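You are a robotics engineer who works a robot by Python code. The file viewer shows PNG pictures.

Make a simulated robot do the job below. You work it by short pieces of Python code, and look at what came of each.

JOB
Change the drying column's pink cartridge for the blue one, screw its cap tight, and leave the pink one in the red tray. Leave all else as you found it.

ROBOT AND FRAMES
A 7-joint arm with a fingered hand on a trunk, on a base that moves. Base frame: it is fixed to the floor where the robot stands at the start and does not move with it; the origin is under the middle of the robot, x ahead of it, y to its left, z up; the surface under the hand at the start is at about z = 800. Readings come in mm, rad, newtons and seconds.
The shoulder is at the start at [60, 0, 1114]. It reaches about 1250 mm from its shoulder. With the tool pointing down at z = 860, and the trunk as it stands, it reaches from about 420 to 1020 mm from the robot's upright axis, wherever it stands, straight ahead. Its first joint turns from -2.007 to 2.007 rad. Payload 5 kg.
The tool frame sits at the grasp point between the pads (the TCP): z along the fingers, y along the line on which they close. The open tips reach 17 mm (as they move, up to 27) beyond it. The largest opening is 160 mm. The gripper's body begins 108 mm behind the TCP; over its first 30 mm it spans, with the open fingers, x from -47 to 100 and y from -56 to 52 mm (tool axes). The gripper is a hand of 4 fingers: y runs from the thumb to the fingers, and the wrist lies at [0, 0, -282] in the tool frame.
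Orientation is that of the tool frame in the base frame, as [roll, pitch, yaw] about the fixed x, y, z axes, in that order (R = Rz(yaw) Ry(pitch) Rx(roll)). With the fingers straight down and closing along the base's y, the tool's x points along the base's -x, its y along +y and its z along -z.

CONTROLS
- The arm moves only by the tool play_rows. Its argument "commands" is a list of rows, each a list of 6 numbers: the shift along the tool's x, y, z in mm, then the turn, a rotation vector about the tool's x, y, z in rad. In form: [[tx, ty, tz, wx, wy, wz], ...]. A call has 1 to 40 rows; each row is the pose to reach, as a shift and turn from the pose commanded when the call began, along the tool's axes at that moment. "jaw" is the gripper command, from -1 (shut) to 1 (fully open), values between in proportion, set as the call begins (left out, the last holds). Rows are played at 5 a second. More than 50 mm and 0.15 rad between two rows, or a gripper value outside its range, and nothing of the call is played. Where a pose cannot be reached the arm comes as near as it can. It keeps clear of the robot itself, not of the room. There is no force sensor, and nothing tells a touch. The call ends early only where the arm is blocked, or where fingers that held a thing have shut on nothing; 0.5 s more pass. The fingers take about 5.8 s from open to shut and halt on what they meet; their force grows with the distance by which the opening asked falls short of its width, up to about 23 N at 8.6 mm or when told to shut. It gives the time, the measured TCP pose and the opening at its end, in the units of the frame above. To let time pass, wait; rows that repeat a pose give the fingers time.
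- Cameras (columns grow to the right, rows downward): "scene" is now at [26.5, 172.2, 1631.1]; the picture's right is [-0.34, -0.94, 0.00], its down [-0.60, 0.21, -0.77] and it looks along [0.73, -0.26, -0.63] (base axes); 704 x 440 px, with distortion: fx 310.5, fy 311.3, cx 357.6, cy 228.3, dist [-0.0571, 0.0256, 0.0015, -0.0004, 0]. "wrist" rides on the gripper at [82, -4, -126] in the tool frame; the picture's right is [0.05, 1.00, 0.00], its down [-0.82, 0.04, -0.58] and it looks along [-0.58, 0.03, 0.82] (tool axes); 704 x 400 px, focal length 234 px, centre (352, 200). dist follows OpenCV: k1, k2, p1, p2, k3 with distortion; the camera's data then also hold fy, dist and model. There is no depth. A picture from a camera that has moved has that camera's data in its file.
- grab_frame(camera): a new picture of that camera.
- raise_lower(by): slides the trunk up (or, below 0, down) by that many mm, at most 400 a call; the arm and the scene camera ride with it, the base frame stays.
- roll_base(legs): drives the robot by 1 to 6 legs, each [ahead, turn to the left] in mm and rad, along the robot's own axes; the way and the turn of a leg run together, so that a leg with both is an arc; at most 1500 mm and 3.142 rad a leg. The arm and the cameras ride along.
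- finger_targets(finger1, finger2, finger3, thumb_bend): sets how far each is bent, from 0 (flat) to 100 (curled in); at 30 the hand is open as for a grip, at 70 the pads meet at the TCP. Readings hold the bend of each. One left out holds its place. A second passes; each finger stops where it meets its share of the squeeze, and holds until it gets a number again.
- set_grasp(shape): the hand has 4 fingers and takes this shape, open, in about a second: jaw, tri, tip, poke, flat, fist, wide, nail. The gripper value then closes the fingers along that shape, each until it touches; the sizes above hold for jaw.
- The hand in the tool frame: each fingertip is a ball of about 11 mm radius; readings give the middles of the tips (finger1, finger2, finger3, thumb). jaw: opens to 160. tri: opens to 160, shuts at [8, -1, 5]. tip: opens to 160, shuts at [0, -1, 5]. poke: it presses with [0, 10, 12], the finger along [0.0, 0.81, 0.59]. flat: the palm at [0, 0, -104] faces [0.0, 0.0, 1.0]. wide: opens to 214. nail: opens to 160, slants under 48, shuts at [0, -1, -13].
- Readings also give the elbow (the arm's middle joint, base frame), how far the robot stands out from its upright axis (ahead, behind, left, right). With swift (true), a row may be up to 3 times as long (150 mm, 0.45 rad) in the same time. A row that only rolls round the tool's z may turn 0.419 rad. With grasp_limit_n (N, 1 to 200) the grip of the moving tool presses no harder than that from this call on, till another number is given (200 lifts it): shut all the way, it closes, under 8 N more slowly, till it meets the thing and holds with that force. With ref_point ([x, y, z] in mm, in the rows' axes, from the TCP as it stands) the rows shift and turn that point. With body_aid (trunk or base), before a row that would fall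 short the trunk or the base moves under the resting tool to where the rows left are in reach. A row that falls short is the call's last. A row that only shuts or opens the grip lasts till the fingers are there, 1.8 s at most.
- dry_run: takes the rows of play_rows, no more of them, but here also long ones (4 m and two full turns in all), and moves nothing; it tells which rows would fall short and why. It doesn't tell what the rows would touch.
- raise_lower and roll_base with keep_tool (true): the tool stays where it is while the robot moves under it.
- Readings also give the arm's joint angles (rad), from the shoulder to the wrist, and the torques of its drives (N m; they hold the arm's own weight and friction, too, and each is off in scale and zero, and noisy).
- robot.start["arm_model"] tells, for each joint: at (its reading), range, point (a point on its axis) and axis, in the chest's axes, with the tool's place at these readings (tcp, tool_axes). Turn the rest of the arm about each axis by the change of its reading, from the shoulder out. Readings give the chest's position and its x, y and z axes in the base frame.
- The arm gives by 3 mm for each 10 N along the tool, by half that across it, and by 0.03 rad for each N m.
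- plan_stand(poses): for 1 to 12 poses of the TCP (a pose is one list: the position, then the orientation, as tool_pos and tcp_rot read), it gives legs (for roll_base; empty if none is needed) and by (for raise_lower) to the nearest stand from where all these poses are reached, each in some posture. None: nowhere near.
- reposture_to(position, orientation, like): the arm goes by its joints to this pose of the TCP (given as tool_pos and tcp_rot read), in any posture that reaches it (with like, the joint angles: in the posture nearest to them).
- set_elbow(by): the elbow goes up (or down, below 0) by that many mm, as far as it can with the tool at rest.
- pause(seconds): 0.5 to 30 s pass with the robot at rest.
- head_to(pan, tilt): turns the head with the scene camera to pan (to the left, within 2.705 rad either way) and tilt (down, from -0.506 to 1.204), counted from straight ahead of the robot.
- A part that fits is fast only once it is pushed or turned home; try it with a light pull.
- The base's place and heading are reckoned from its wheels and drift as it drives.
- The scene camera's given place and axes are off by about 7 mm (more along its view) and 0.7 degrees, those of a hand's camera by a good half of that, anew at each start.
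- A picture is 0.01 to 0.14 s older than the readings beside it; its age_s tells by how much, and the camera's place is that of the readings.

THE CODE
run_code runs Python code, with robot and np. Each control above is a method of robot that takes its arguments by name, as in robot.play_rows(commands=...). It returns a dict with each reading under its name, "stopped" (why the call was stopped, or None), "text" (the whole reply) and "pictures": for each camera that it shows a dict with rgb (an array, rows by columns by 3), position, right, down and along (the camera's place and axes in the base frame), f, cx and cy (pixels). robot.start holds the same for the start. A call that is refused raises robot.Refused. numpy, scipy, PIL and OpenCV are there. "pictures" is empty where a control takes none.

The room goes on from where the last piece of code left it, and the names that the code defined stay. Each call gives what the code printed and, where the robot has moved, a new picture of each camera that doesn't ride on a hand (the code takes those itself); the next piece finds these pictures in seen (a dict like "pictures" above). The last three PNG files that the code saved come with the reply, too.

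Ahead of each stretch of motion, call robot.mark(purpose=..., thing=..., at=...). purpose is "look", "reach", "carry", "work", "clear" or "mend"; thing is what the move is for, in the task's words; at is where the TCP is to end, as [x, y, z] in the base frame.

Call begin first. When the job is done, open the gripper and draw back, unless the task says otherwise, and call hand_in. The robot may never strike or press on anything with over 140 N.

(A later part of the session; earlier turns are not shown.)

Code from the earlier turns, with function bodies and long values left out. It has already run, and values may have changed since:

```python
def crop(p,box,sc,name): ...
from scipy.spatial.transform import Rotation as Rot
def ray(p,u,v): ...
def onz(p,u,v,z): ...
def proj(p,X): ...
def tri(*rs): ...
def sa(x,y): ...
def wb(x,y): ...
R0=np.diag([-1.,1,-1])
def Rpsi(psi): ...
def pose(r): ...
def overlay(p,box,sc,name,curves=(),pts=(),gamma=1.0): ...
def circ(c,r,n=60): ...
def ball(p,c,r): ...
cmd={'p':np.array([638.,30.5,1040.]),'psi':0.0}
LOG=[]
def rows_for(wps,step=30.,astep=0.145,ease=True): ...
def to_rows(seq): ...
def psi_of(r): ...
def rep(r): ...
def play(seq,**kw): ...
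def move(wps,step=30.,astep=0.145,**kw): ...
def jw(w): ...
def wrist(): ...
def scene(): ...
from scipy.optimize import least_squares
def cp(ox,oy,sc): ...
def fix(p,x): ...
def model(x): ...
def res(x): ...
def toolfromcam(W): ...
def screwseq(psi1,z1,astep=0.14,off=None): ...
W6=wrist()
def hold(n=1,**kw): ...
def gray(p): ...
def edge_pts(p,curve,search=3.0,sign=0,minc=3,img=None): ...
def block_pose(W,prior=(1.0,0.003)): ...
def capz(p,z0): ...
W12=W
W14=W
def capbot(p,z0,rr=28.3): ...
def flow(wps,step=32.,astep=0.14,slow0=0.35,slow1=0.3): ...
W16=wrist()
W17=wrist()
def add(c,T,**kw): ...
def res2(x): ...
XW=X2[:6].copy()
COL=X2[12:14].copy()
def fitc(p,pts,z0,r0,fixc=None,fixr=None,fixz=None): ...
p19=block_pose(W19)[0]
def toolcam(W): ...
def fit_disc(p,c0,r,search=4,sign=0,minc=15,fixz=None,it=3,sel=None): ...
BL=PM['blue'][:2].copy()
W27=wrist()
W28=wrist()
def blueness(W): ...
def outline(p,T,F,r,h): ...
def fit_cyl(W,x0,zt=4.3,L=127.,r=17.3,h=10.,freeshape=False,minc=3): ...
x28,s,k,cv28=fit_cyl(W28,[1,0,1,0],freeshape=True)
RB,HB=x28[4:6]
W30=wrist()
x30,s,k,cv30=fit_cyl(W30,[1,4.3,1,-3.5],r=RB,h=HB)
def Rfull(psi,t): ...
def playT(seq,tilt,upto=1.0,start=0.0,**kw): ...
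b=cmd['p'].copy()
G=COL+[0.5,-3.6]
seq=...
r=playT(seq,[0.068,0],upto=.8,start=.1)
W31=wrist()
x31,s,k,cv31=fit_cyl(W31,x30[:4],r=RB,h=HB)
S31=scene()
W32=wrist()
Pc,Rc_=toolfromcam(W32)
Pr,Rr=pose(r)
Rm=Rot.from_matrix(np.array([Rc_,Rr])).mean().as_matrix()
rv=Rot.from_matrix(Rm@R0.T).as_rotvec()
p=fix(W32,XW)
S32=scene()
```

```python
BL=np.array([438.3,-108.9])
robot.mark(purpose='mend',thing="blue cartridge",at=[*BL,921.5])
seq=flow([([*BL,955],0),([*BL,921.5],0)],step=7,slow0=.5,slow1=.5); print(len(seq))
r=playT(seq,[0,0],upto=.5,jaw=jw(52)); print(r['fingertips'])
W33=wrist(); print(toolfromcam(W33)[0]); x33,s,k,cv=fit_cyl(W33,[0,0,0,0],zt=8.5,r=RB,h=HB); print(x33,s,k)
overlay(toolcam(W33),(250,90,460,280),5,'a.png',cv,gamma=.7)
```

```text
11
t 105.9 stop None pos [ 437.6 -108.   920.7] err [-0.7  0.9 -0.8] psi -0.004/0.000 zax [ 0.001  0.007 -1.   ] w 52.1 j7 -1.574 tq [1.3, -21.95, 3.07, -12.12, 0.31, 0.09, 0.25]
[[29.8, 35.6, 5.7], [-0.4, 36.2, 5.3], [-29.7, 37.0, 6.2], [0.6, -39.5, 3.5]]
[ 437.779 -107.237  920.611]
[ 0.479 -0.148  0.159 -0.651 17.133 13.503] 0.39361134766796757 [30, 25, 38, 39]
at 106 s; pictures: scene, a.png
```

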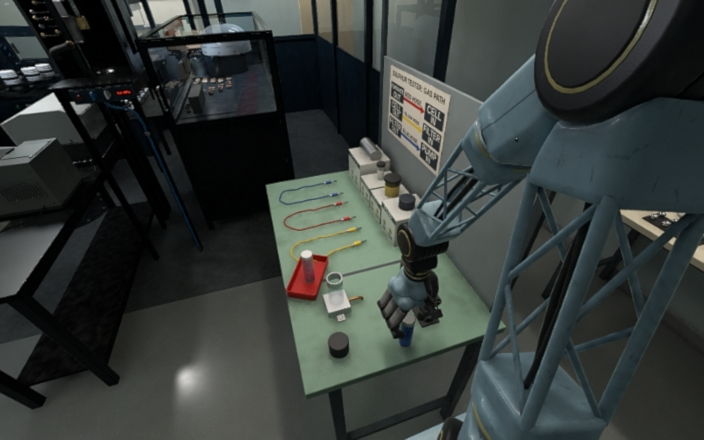

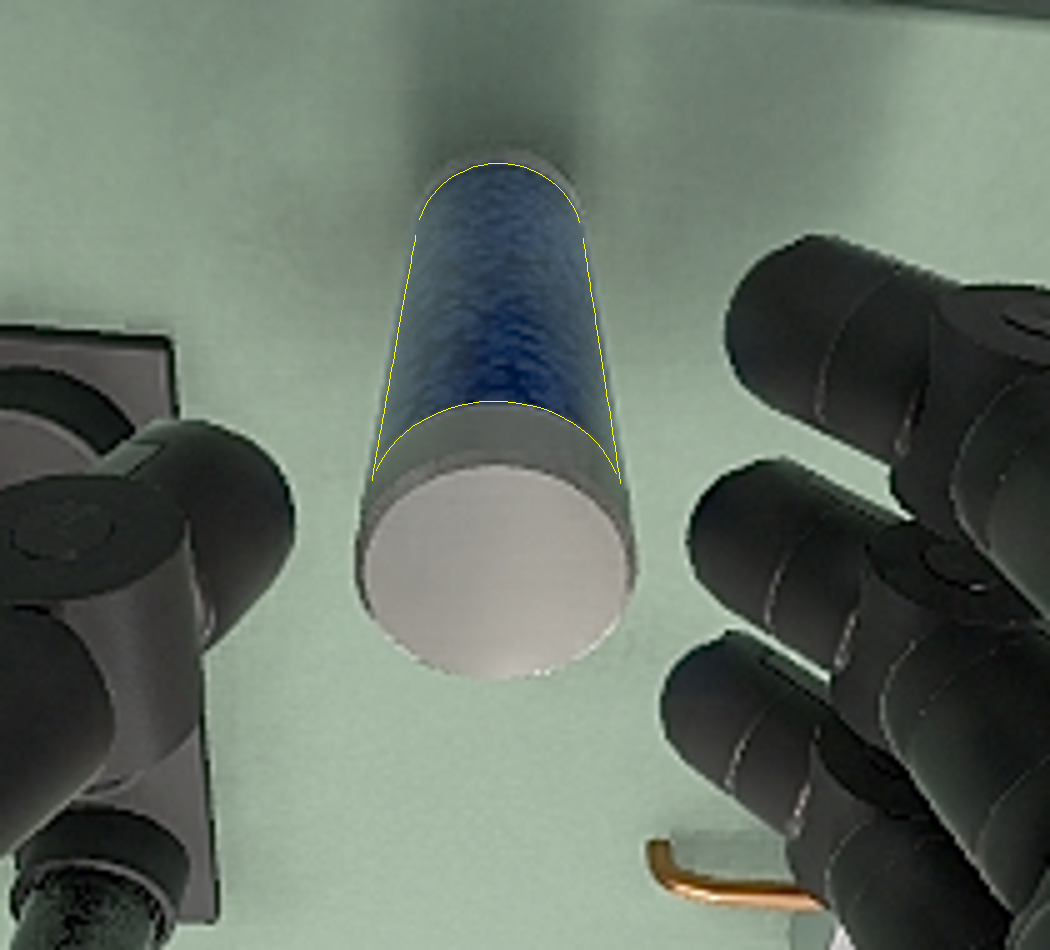

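```python
r=hold(1,jaw=-1); print(r['fingertips'],r['bend'])
W34=wrist(); x34,s,k,cv=fit_cyl(W34,[0,2.5,0,-2],zt=9,r=RB,h=HB); print(x34,s,k)
overlay(toolcam(W34),(250,90,460,280),5,'a.png',cv,gamma=.7)
```

```text
t 109.0 stop None pos [ 437.6 -107.7  921.1] err [-0.7  1.2 -0.4] psi -0.004/0.000 zax [ 0.002  0.007 -1.   ] w 17.8 j7 -1.576 tq [1.45, -19.09, 3.87, -12.41, 0.34, 0.06, 0.38]
[[29.8, 0.6, 3.9], [-0.6, 30.3, 7.3], [-30.4, 0.4, 3.2], [-0.2, -22.6, 1.6]] [74.0, 60.0, 74.0, 63.0]
[ 1.202  3.909 -0.19  -3.623 17.133 13.503] 0.5998450087908966 [30, 21, 40, 25]
at 109 s; pictures: scene, a.png
```

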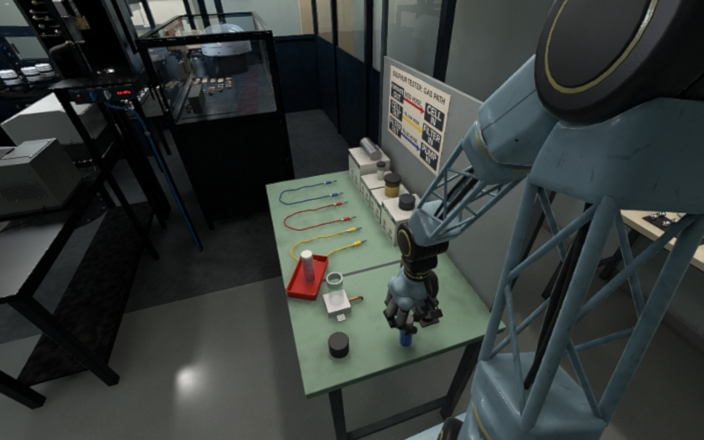

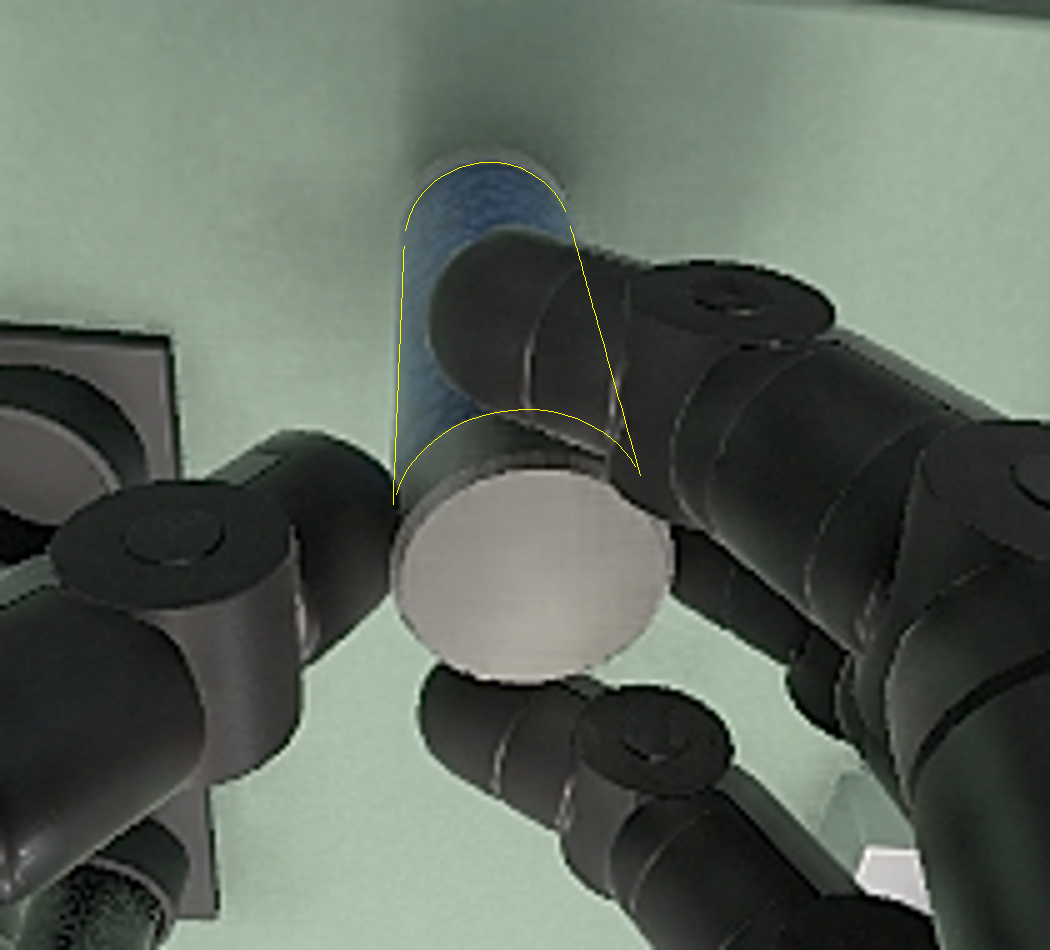

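```python
robot.mark(purpose='carry',thing="blue cartridge",at=[COL[0],COL[1]-4,958])
b=cmd['p'].copy()
r=playT([np.r_[b+[0,0,dz],0.] for dz in (1,3,6,9)],[0,0]); print(r['fingertips'])
W35=wrist(); x35,s,k,cv=fit_cyl(W35,x34[:4],zt=9,r=RB,h=HB); print(x35,s,k)
print(fit_disc(toolcam(W34),[1,4,9],16.7,3,fixz=9),fit_disc(toolcam(W35),[1,4,9],16.7,3,fixz=9))
overlay(toolcam(W35),(250,90,460,280),5,'a.png',cv,gamma=.7)
```

```text
t 110.2 stop None pos [ 437.9 -106.5  928.8] err [-0.4  2.4 -1.7] psi -0.004/0.000 zax [ 0.003  0.006 -1.   ] w 17.2 j7 -1.6 tq [0.77, -20.66, 3.06, -11.62, 0.31, 0.09, 0.23]
[[30.6, -0.9, 2.7], [-0.6, 30.3, 7.3], [-29.7, -1.2, 2.6], [0.4, -23.1, 2.5]]
[ 1.065  4.142 -0.535 -3.864 17.133 13.503] 0.6035082240122506 [30, 21, 40, 29]
(array([1.38, 4.6 , 9.  ]), 0.43, 113) (array([1.31, 4.07, 9.  ]), 0.47, 107)
at 110 s; pictures: scene, a.png
```

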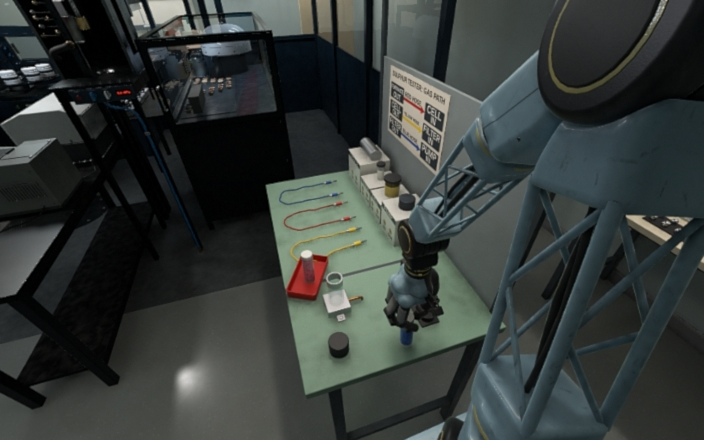

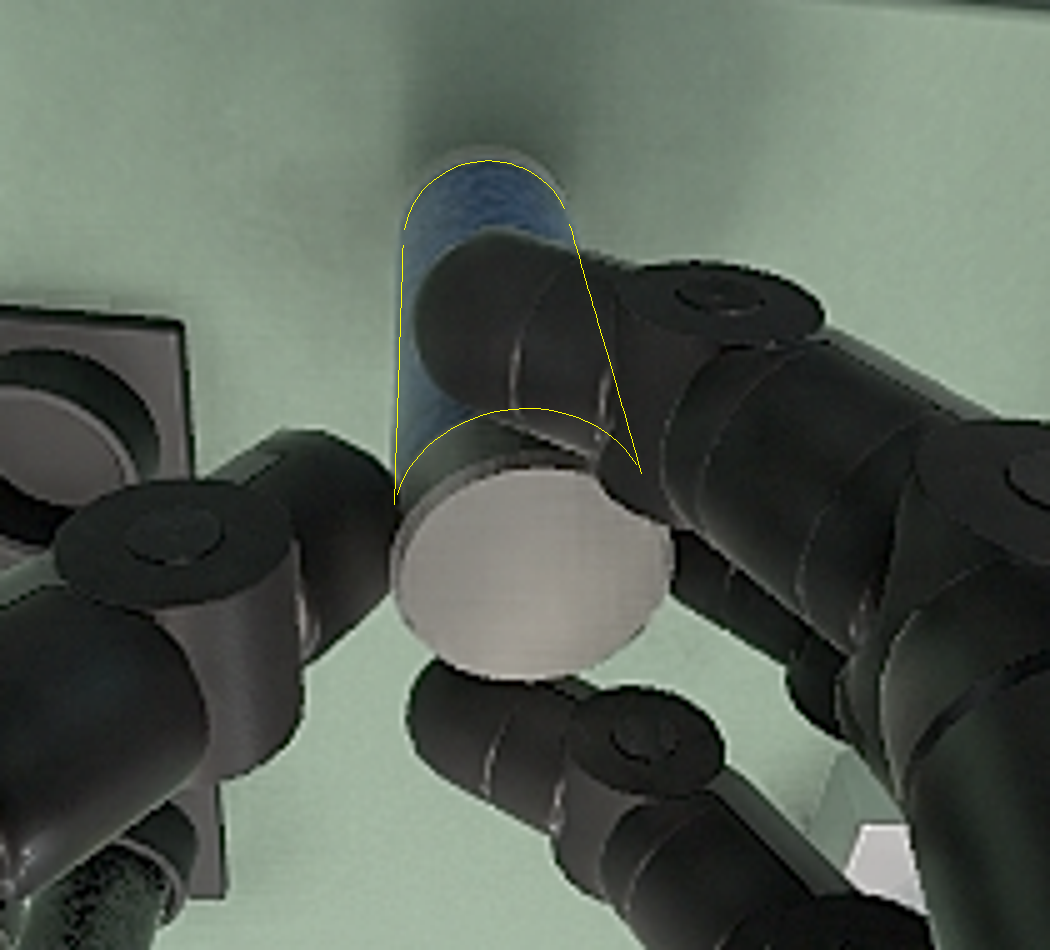

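```python
b=cmd['p'].copy(); G=np.array([632.7,31.2])
seq=flow([(b+[1,1,22],0),([475,-81,1036],0),([550,-28,1086],0),([612,17,1088],0),([*G,1069],0)],step=22,slow0=.2,slow1=.25)
r=playT(seq,[0.058,-0.009],upto=.85,start=.15); print(r['fingertips'])
W36=wrist(); x36,s,k,cv=fit_cyl(W36,x35[:4],zt=9.5,r=RB,h=HB); print(x36,s,k)
def inworld(W,x,zt=9.5):
    pw=block_pose(W)[0]; pt=toolcam(W); Mw=np.stack([pw['right'],pw['down'],pw['along']],1); Mt=np.stack([pt['right'],pt['down'],pt['along']],1)
    T=lambda v:pw['position']+Mw@Mt.T@(np.array(v)-pt['position'])
    return T([*x[:2],zt]),T([*x[2:4],zt-127]),T([0,0,0]),pw
t_,f_,o_,pw=inworld(W36,x36); print('top',t_,'foot',f_,'tcp',o_,'col',COL)
overlay(pw,(300,65,400,235),7,'a.png',[circ([*COL,940.3],24),circ([*COL,940.3],21),circ(f_,17.3)],gamma=.7)
overlay(pw,(315,95,385,155),14,'b.png',gamma=.7)
S36=scene(); crop(S36,(290,205,385,325),9,'c.png')
```

```text
t 114.2 stop None pos [ 632.2   33.6 1067.4] err [-0.5  2.4 -1.6] psi -0.004/0.000 zax [ 0.007  0.057 -0.998] w 16.9 j7 -1.319 tq [-0.49, -27.32, 5.29, -17.56, 0.28, -0.19, 0.5]
[[30.6, -0.9, 2.7], [0.7, 28.8, 7.1], [-29.7, -1.2, 2.6], [0.2, -24.2, 2.5]]
[ 0.182  3.608 -0.59  -2.158 17.133 13.503] 0.6735832330276313 [30, 18, 39, 24]
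top [ 631.598   36.365 1080.791] foot [631.983  37.653 953.664] tcp [ 631.485   33.29  1071.104] col [633.114  36.036]
at 114 s; pictures: scene, a.png, b.png, c.png
```

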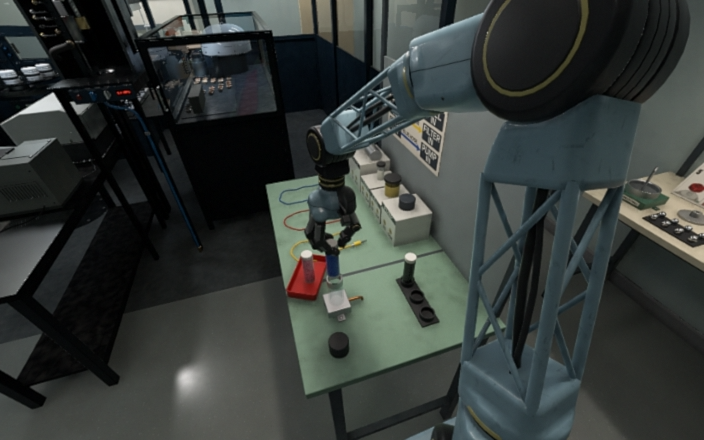

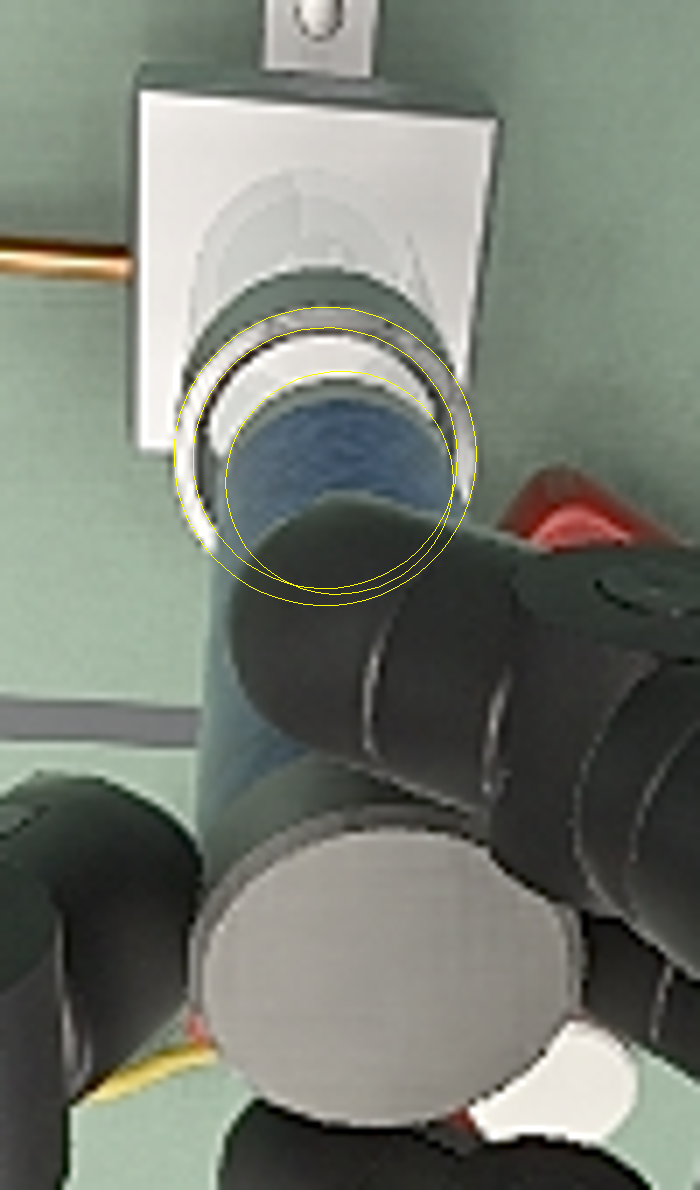

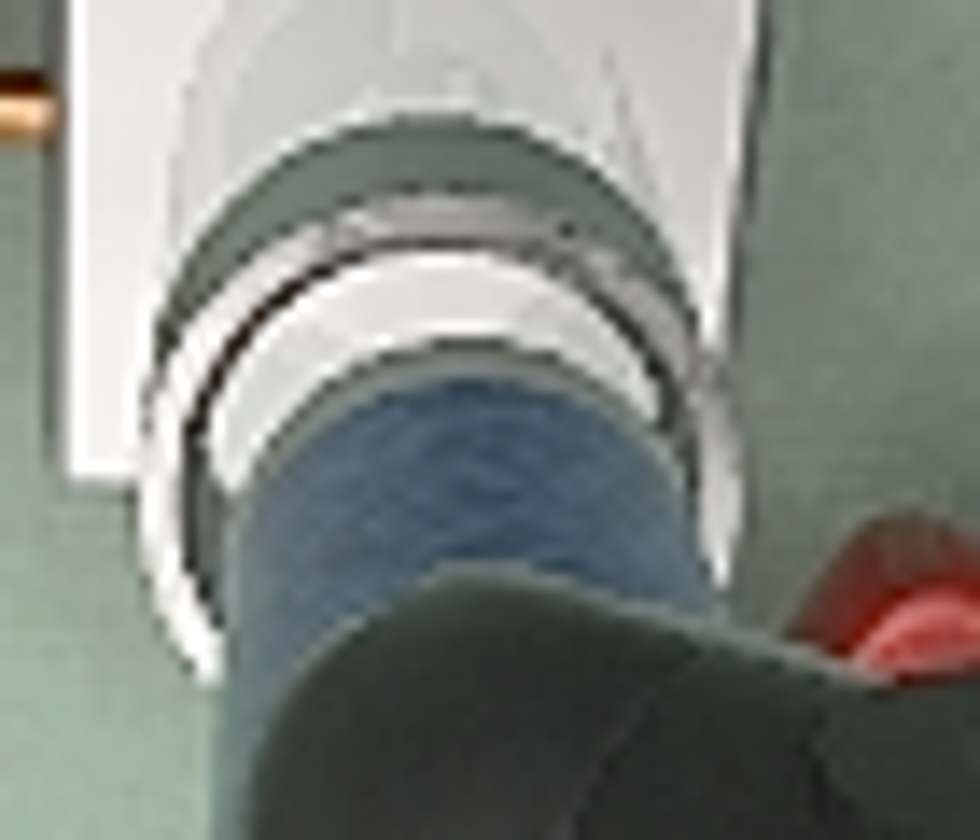

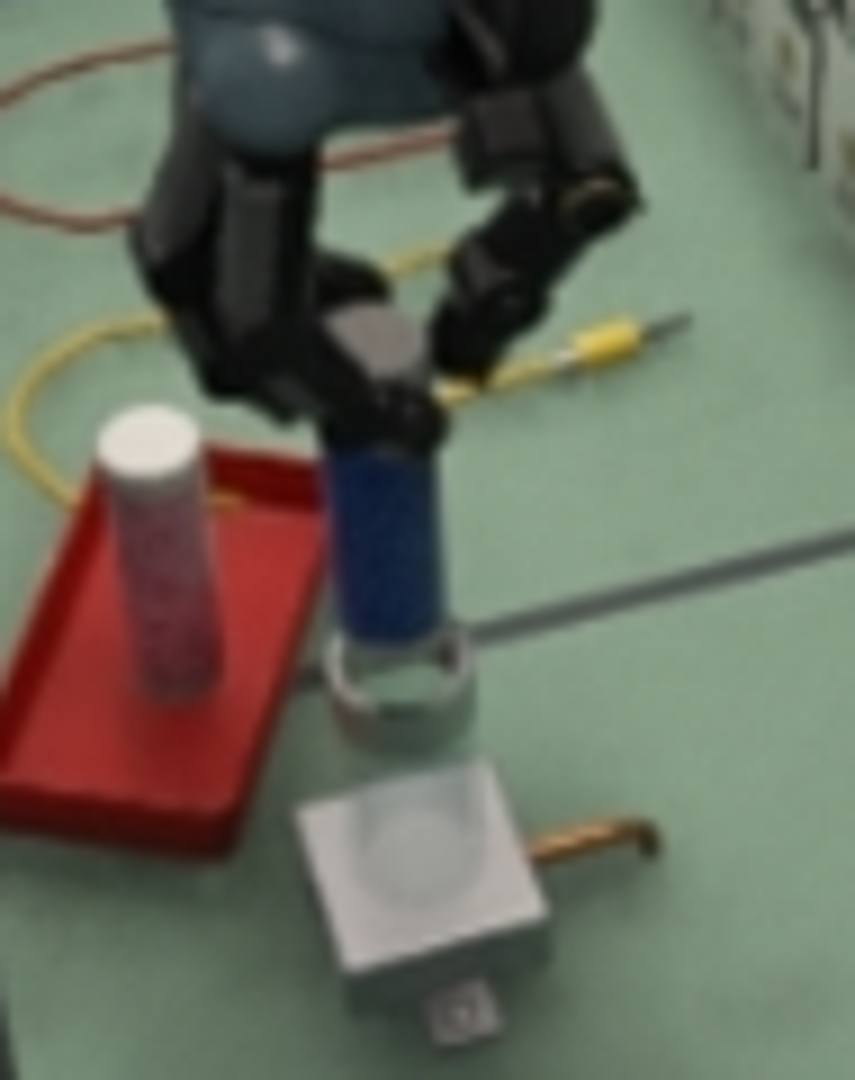

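```python
G=G+[1.1,-0.6]
r=playT([np.r_[G,z,0.] for z in (1067,1064,1060,1056,1052,1047)],[0.051,-0.008],upto=.33); print(r['fingertips'])
W37=wrist(); x37,s,k,cv=fit_cyl(W37,x36[:4],zt=9.5,r=RB,h=HB); print(x37,s,k)
t_,f_,o_,pw=inworld(W37,x37); print('top',t_,'foot',f_,'tcp',o_,'col',COL)
overlay(pw,(300,65,400,235),7,'a.png',gamma=.7)
```

```text
t 115.9 stop None pos [ 633.7   32.2 1045.4] err [-0.1  1.6 -1.6] psi -0.004/0.000 zax [ 0.009  0.059 -0.998] w 16.7 j7 -1.306 tq [0.31, -28.54, 5.91, -16.44, 0.43, -0.23, 0.51]
[[30.6, -0.9, 2.7], [0.7, 28.8, 7.1], [-29.7, -1.2, 2.6], [0.1, -24.7, 3.1]]
[-0.804  3.48  -2.086 -2.084 17.133 13.503] 0.6747832203828228 [30, 22, 38, 23]
top [ 631.654   34.624 1059.724] foot [632.17   36.275 932.605] tcp [ 632.577   31.683 1050.054] col [633.114  36.036]
at 116 s; pictures: scene, a.png
```

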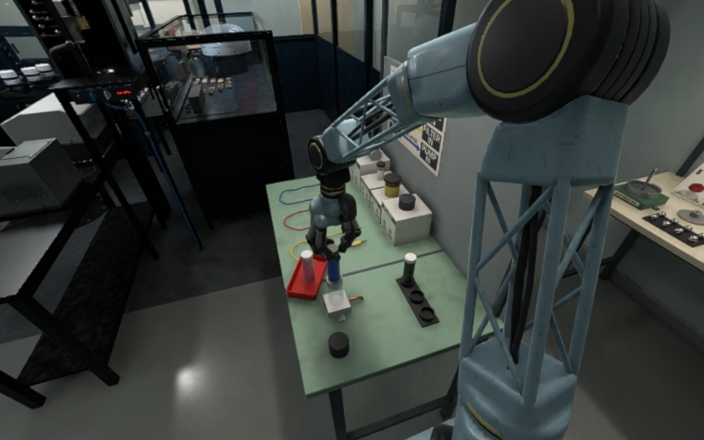

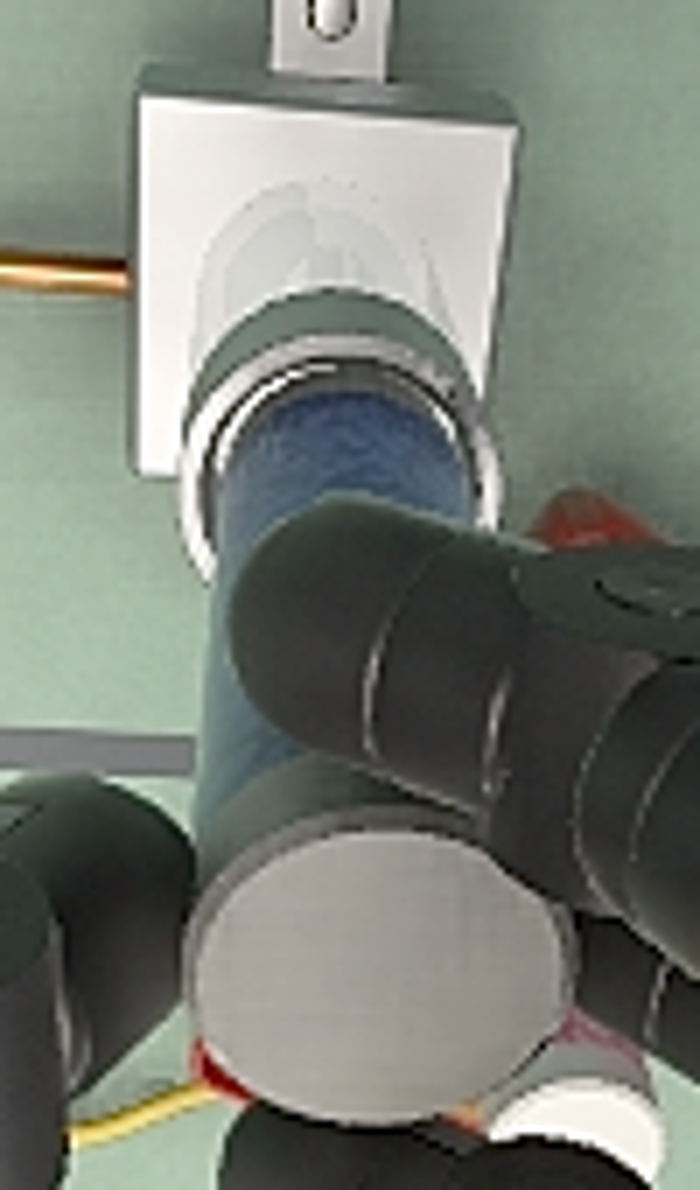

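```python
G=G+[0.8,0.9]
r=playT(flow([([*G,958],0)],step=14,slow0=.4,slow1=.15),[0.048,-0.008]); print(r['fingertips'])
W38=wrist(); x38,s,k,cv=fit_cyl(W38,x37[:4],zt=9.5,r=RB,h=HB); print(toolfromcam(W38)[0],fit_disc(toolcam(W38),[1,4,9],16.7,3,fixz=9))
overlay(W38,(250,90,460,280),5,'a.png',gamma=.7)
S38=scene(); crop(S38,(300,240,390,330),11,'c.png')
```

```text
t 118.2 stop None pos [633.   32.6 958.4] err [-1.6  1.1  0.4] psi -0.002/0.000 zax [ 0.011  0.044 -0.999] w 16.2 j7 -1.211 tq [0.12, -30.94, 6.47, -18.16, 0.43, -1.12, 0.36]
[[30.6, -0.9, 2.7], [0.7, 28.8, 7.1], [-29.7, -1.2, 2.6], [0.1, -24.7, 3.1]]
[632.833  31.924 958.741] (array([1.2 , 3.42, 9.  ]), 0.41, 99)
at 118 s; pictures: scene, a.png, c.png
```

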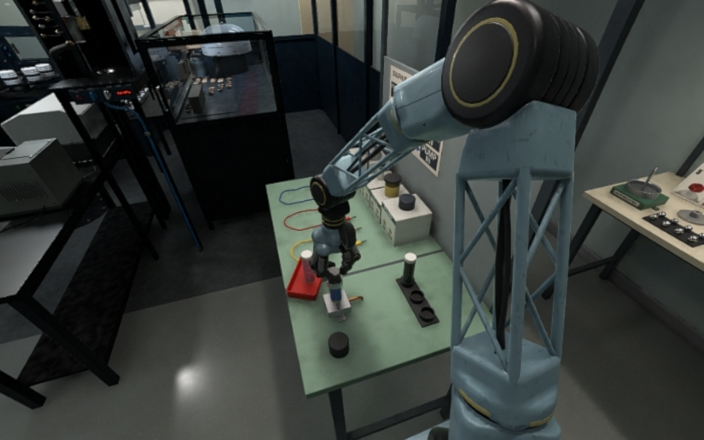

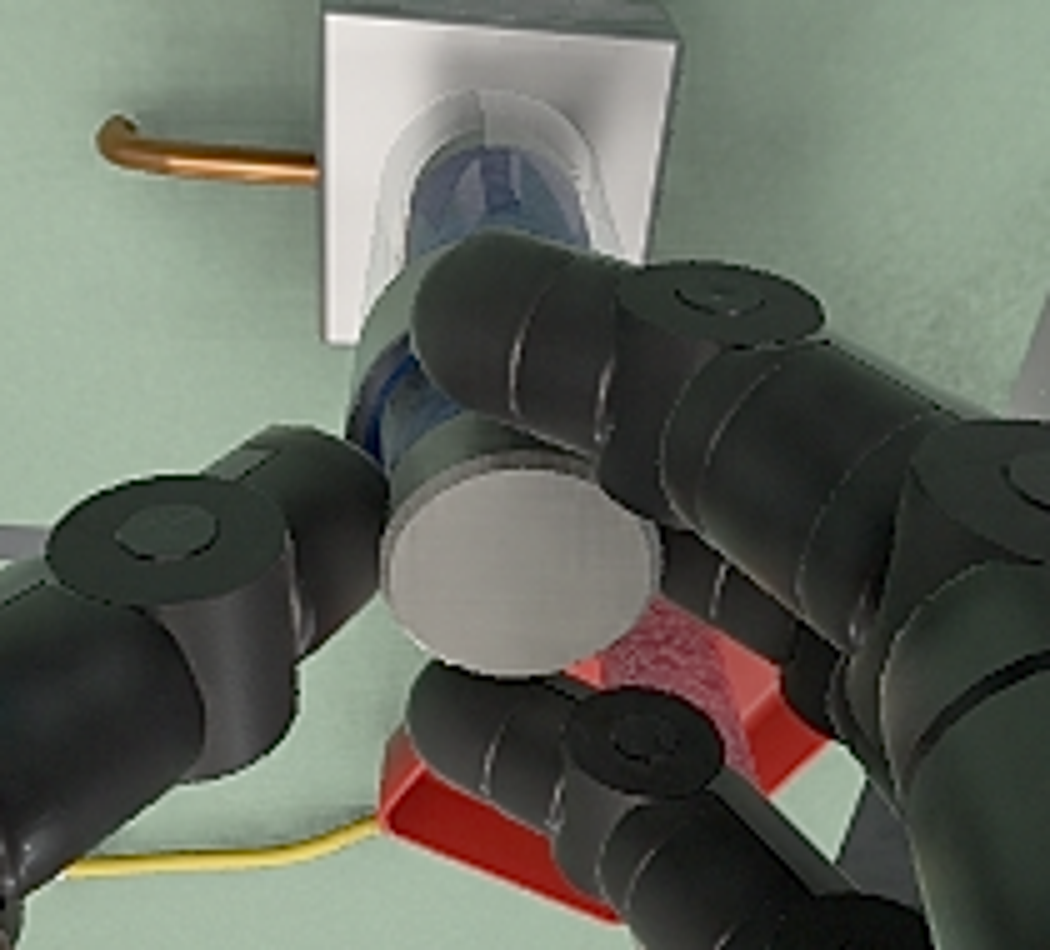

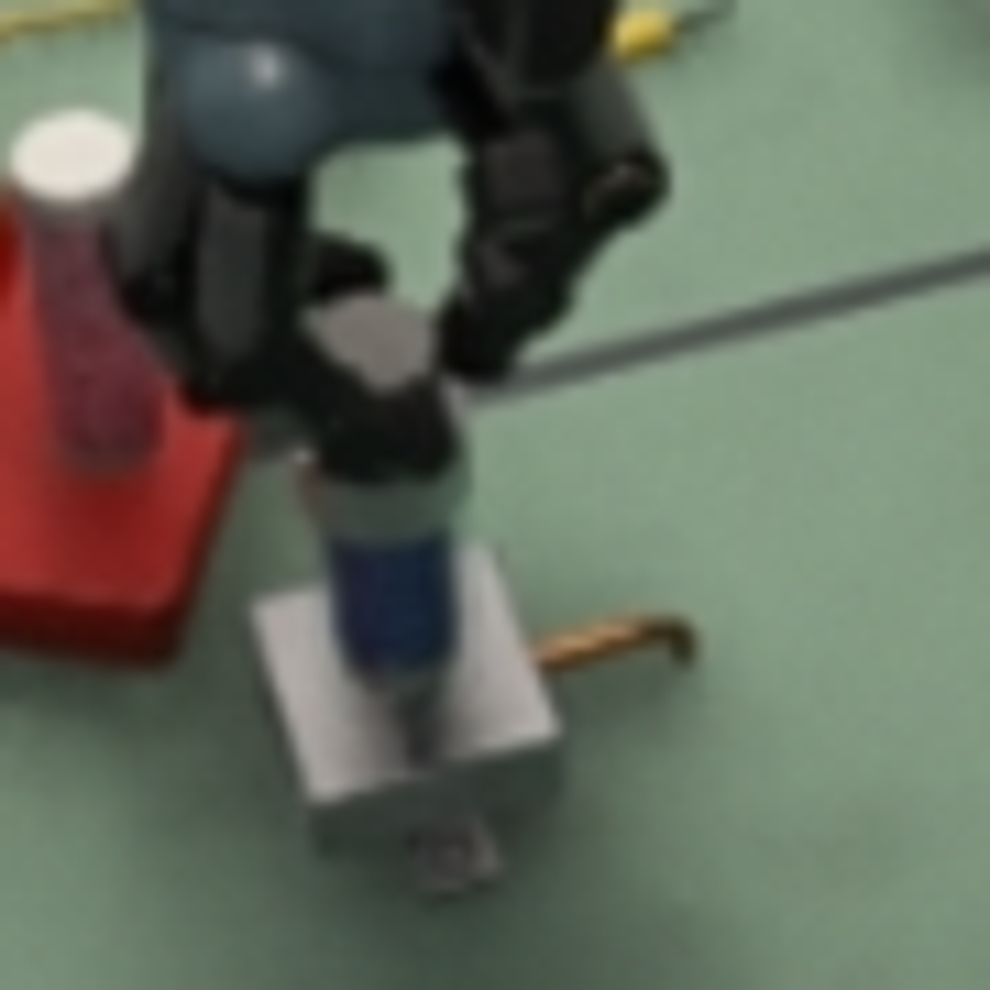

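```python
robot.mark(purpose='clear',thing="blue cartridge",at=[*COL,1000])
r=playT([np.r_[cmd['p'],0.]],cmd['tilt'],jaw=jw(76)); print(r['fingertips'])
W39=wrist(); pw=block_pose(W39)[0]; print(fit_disc(pw,[*COL,960.2],16.7,4,fixz=960.2),fit_disc(p19,[*COL,960.2],16.7,4,fixz=960.2))
overlay(pw,(250,100,460,280),5.5,'a.png',[circ([*COL,960.2],17.1),circ([*COL,940.3],24)],gamma=.6)
S39=scene(); crop(S39,(300,240,390,330),11,'c.png')
```

```text
t 120.3 stop None pos [636.3  32.9 958.8] err [1.7 1.4 0.8] psi -0.004/0.000 zax [ 0.012  0.045 -0.999] w 79.8 j7 -1.211 tq [1.5, -31.63, 7.01, -14.8, 0.31, -0.15, 0.34]
[[30.6, 48.7, 6.4], [0.6, 54.3, 6.3], [-29.5, 48.0, 5.9], [0.3, -53.4, 4.3]]
(array([633.01,  35.99, 960.2 ]), 0.2, 116) (array([633.08,  35.75, 960.2 ]), 0.27, 119)
at 120 s; pictures: scene, a.png, c.png
```

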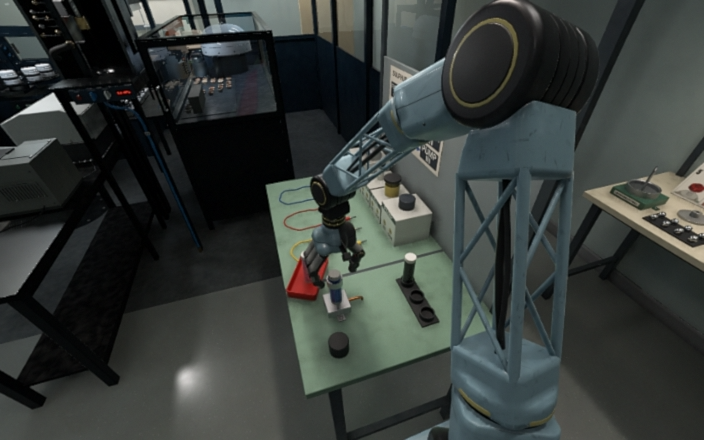

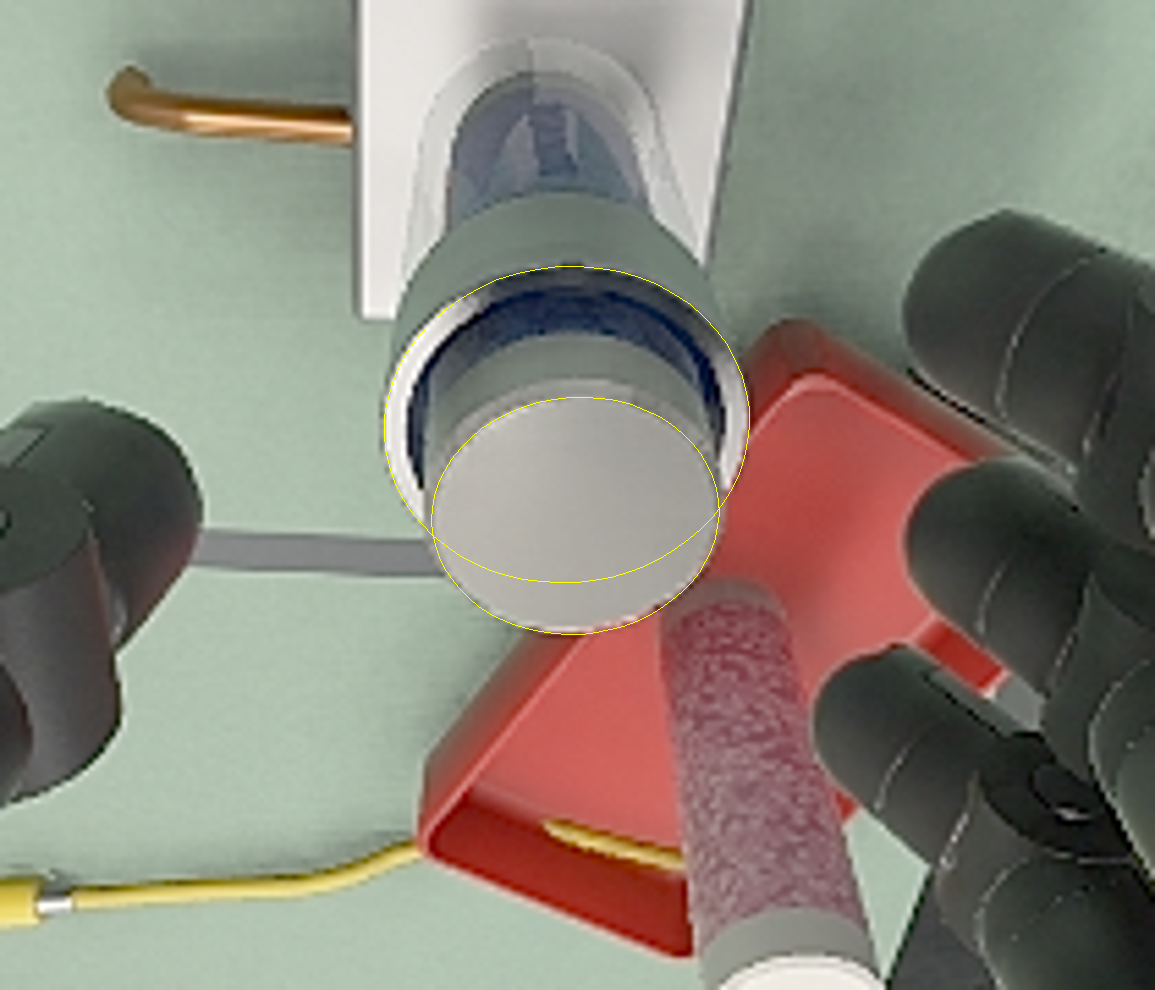

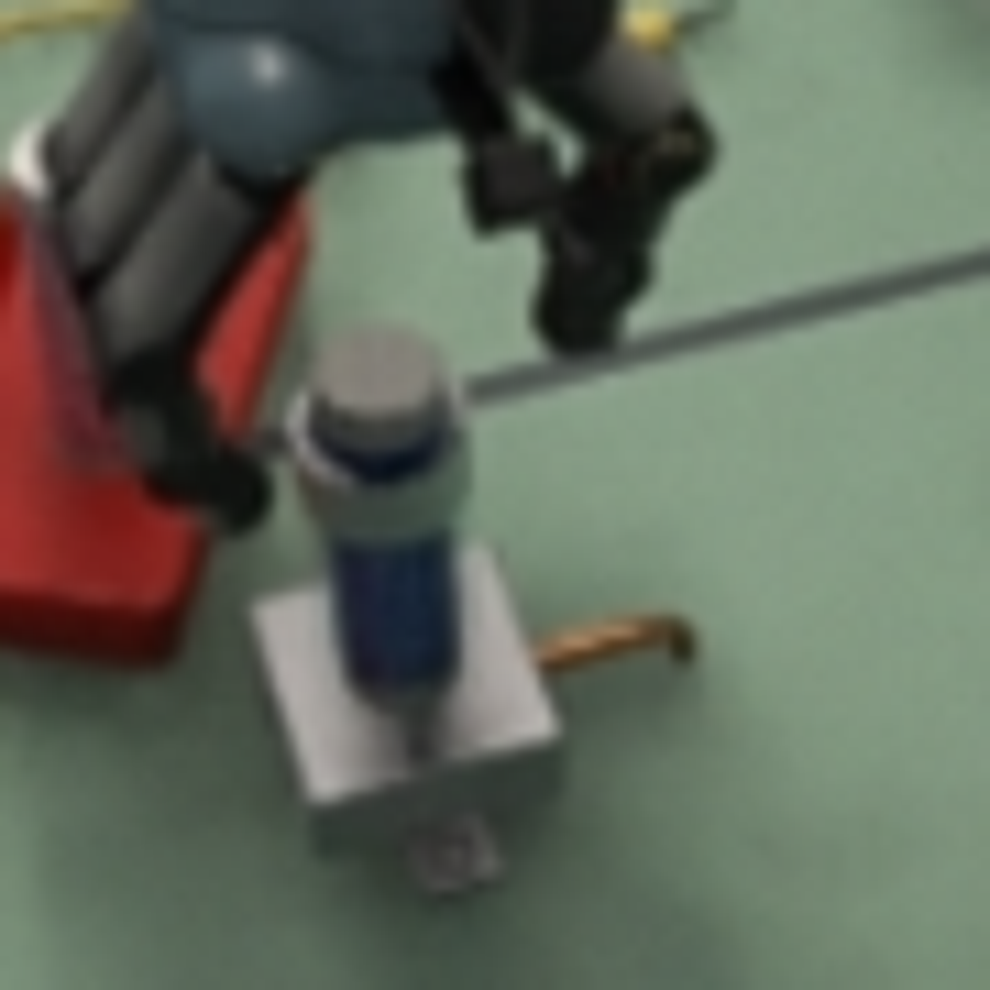

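```python
CP=np.array([488.3,74.2])
robot.mark(purpose='reach',thing="drying column's cap",at=[*CP,832])
b=cmd['p'].copy(); Gc=CP+[1.0,-0.6]
seq=flow([([b[0],b[1],992],0.02),([620,35,1008],0.08),([555,55,1006],0.25),([495,72,945],0.48),([*Gc,872],0.6)],step=34)
r=playT(seq,[-0.002,0],upto=.6,start=.1)
W40=wrist(); p=fix(W40,XW); print(toolfromcam(W40)[0])
print('in hand at set-down',fit_disc(toolcam(W16),[0,0,17],27.3,4,fixz=17,sel=lambda d:d[:,0]>0))
print('released',fit_disc(fix(W17,XW),[*CP,849],27.3,4,fixz=849,sel=lambda d:d[:,0]>5))
c,s,k=fit_disc(p,[*CP,849],27.3,4,fixz=849,sel=lambda d:d[:,:2]@[.83,.56]>0); print(c,s,k)
overlay(p,(250,90,460,280),5,'a.png',[circ(c,27.3)],gamma=.6)
```

```text
t 123.0 stop None pos [489.5  75.8 873.8] err [0.2 2.2 1.8] psi 0.599/0.600 zax [-0.005 -0.004 -1.   ] w 76.4 j7 -1.403 tq [-0.59, -26.24, 5.04, -10.61, 0.13, -0.26, 0.26]
[488.061  74.746 873.277]
in hand at set-down (array([ 0.5 , -0.44, 17.  ]), 0.25, 58)
released (array([488.  ,  73.67, 849.  ]), 0.17, 54)
[487.89  73.64 849.  ] 0.32 61
at 123 s; pictures: scene, a.png
```

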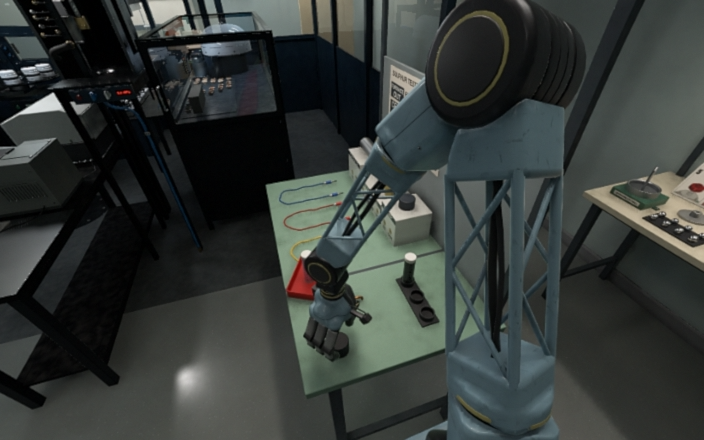

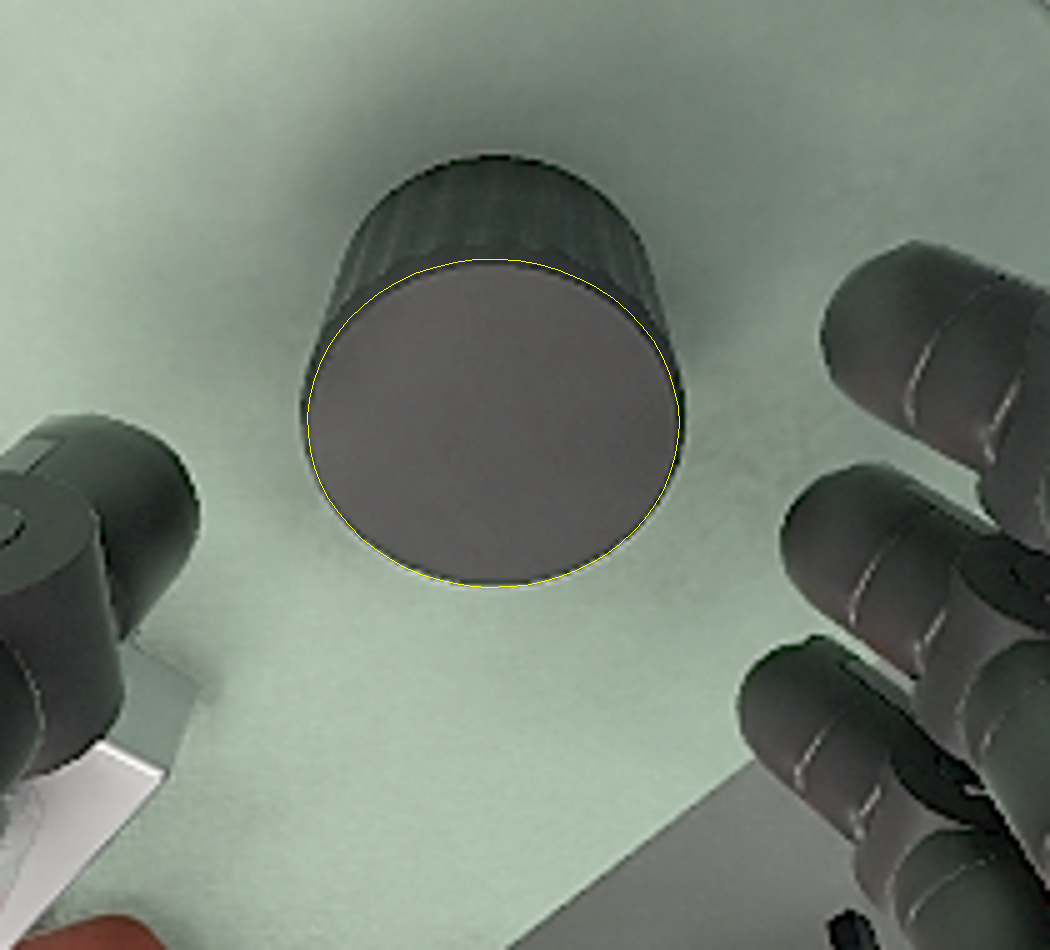

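```python
Gc=Gc+[-0.6,-1.2]
r=playT(flow([([*Gc,831],0.6)],step=18),[0.001,-0.002],jaw=jw(68))
W41=wrist()
r=hold(1,jaw=-1,grasp_limit_n=200); print(r['fingertips'])
W42=wrist(); print(toolfromcam(W41)[0],toolfromcam(W42)[0])
def capinhand(W,zt=17):
    p=toolcam(W); a=fit_disc(p,[0,0,zt],27.3,4,fixz=zt,sel=lambda d:d[:,0]>3); b=fit_disc(p,[0,0,zt-46],28.0,4,fixz=zt-46,minc=8,sel=lambda d:(d[:,0]<-12)&(d[:,1]<10))
    return a,b
for W in (W14,W16,W41,W42): print(capinhand(W))
overlay(toolcam(W42),(250,90,460,280),5,'a.png',[circ([0,0,17],27.3),circ([0,0,-29],28)],gamma=.6)
```

```text
t 124.5 stop None pos [489.9  74.1 831.4] err [1.2 1.7 0.4] psi 0.599/0.600 zax [ 0.005  0.005 -1.   ] w 67.8 j7 -1.292 tq [0.44, -29.39, 4.17, -9.02, 0.2, 0.06, 0.48]
t 126.8 stop None pos [489.9  74.2 831.3] err [1.2 1.8 0.3] psi 0.599/0.600 zax [ 0.006  0.003 -1.   ] w 41.7 j7 -1.292 tq [0.61, -28.32, 5.08, -8.5, 0.41, -0.16, 0.37]
[[29.8, 21.4, 5.7], [-0.3, 35.9, 5.9], [-29.6, 20.8, 5.7], [0.0, -38.4, 3.9]]
[489.934  71.669 832.811] [489.964  71.755 832.825]
((array([-0.23, -0.41, 17.  ]), 0.17, 43), (array([ -0.01,  -1.04, -29.  ]), 0.13, 28))
((array([ 0.49, -0.45, 17.  ]), 0.21, 53), (array([  0.41,  -0.97, -29.  ]), 0.12, 28))
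((array([ 0.94,  0.24, 17.  ]), 0.21, 56), (array([  0.15,  -0.32, -29.  ]), 0.13, 28))
((array([ 1.11, -0.53, 17.  ]), 0.25, 53), (array([ -0.21,  -1.28, -29.  ]), 0.16, 28))
at 127 s; pictures: scene, a.png
```

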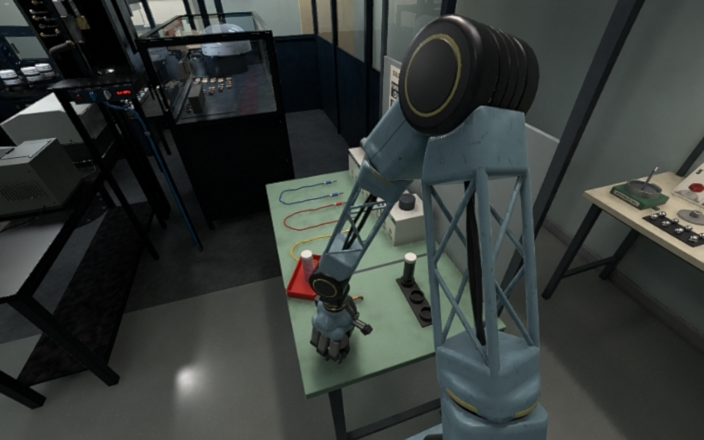

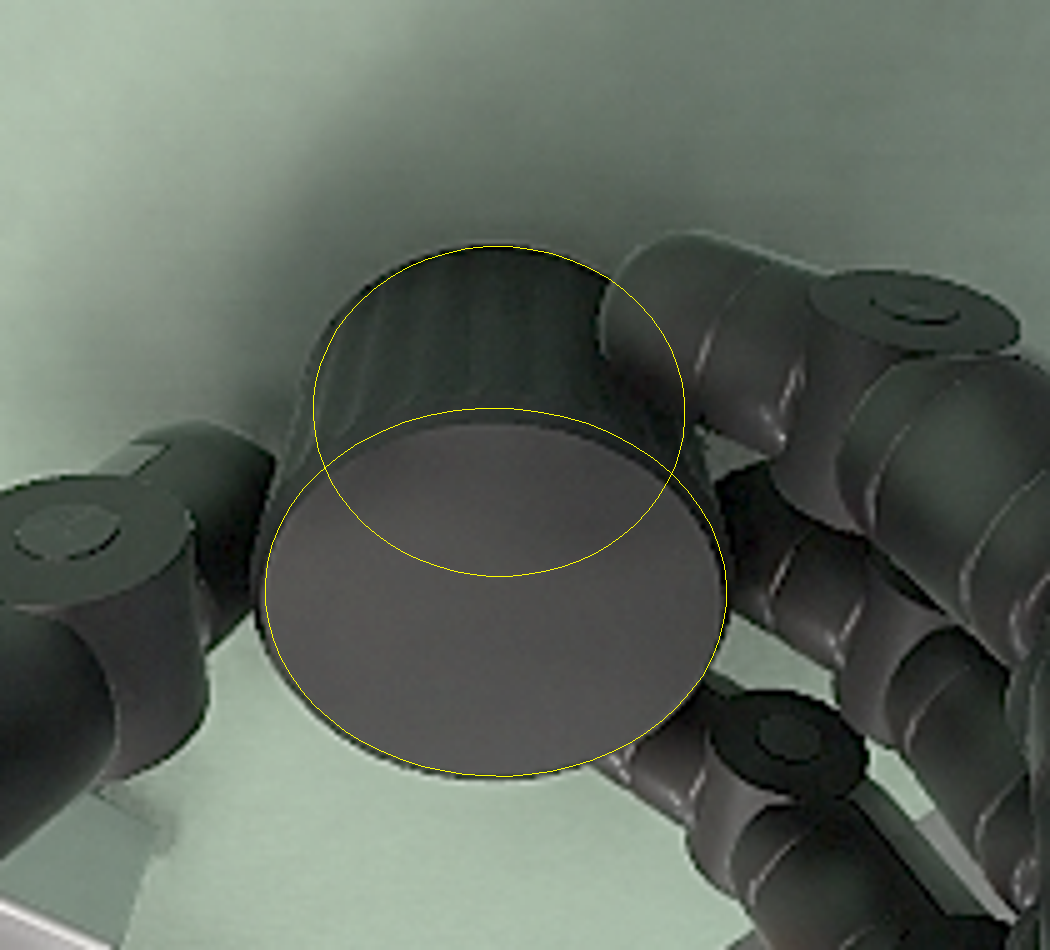

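```python
robot.mark(purpose='carry',thing="drying column's cap",at=[*COL,956])
b=cmd['p'].copy(); G=COL+[0,-0.8]
seq=flow([([b[0],b[1],875],0.65),([497,71,955],0.95),([550,56,1016],1.3),([615,40,1020],1.7),([*G,999],1.85)],step=32,slow0=.25,slow1=.25)
r=playT(seq,[0,0]); print(r['fingertips'],r['elbow'])
W43=wrist(); ch=capinhand(W43); print(ch)
def t2w(W,v):
    pw=block_pose(W)[0]; pt=toolcam(W); Mw=np.stack([pw['right'],pw['down'],pw['along']],1); Mt=np.stack([pt['right'],pt['down'],pt['along']],1)
    return pw['position']+Mw@Mt.T@(np.array(v)-pt['position'])
print('now',t2w(W43,ch[0][0]),t2w(W43,ch[1][0]),toolfromcam(W43)[0])
for W in (W6,W12):
    c_=capinhand(W); print('ref',t2w(W,c_[0][0]),t2w(W,c_[1][0]))
overlay(block_pose(W43)[0],(270,60,440,260),5.5,'a.png',[circ([*COL,940.3],24)],gamma=.6)
S43=scene(); crop(S43,(295,225,385,325),10,'c.png')
```

```text
t 130.1 stop None pos [632.4  35.4 999. ] err [-0.7  0.2  0. ] psi 1.848/1.850 zax [-0.002  0.001 -1.   ] w 41.5 j7 -2.761 tq [1.82, -30.38, 11.29, -14.15, 0.43, 0.18, 0.45]
[[29.8, 21.4, 5.7], [-0.3, 35.9, 5.9], [-30.0, 19.3, 5.6], [0.0, -38.4, 3.9]] [298.9, -190.8, 1513.2]
((array([ 1.05, -0.63, 17.  ]), 0.26, 47), (array([ -2.46,   0.58, -29.  ]), 0.53, 28))
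now [ 633.137   36.429 1017.254] [632.784  32.789 971.25 ] [633.168  35.542 999.927]
ref [632.83   36.057 968.28 ] [633.368  35.771 922.278]
ref [634.189  34.01  975.245] [633.787  35.223 929.241]
at 130 s; pictures: scene, a.png, c.png
```

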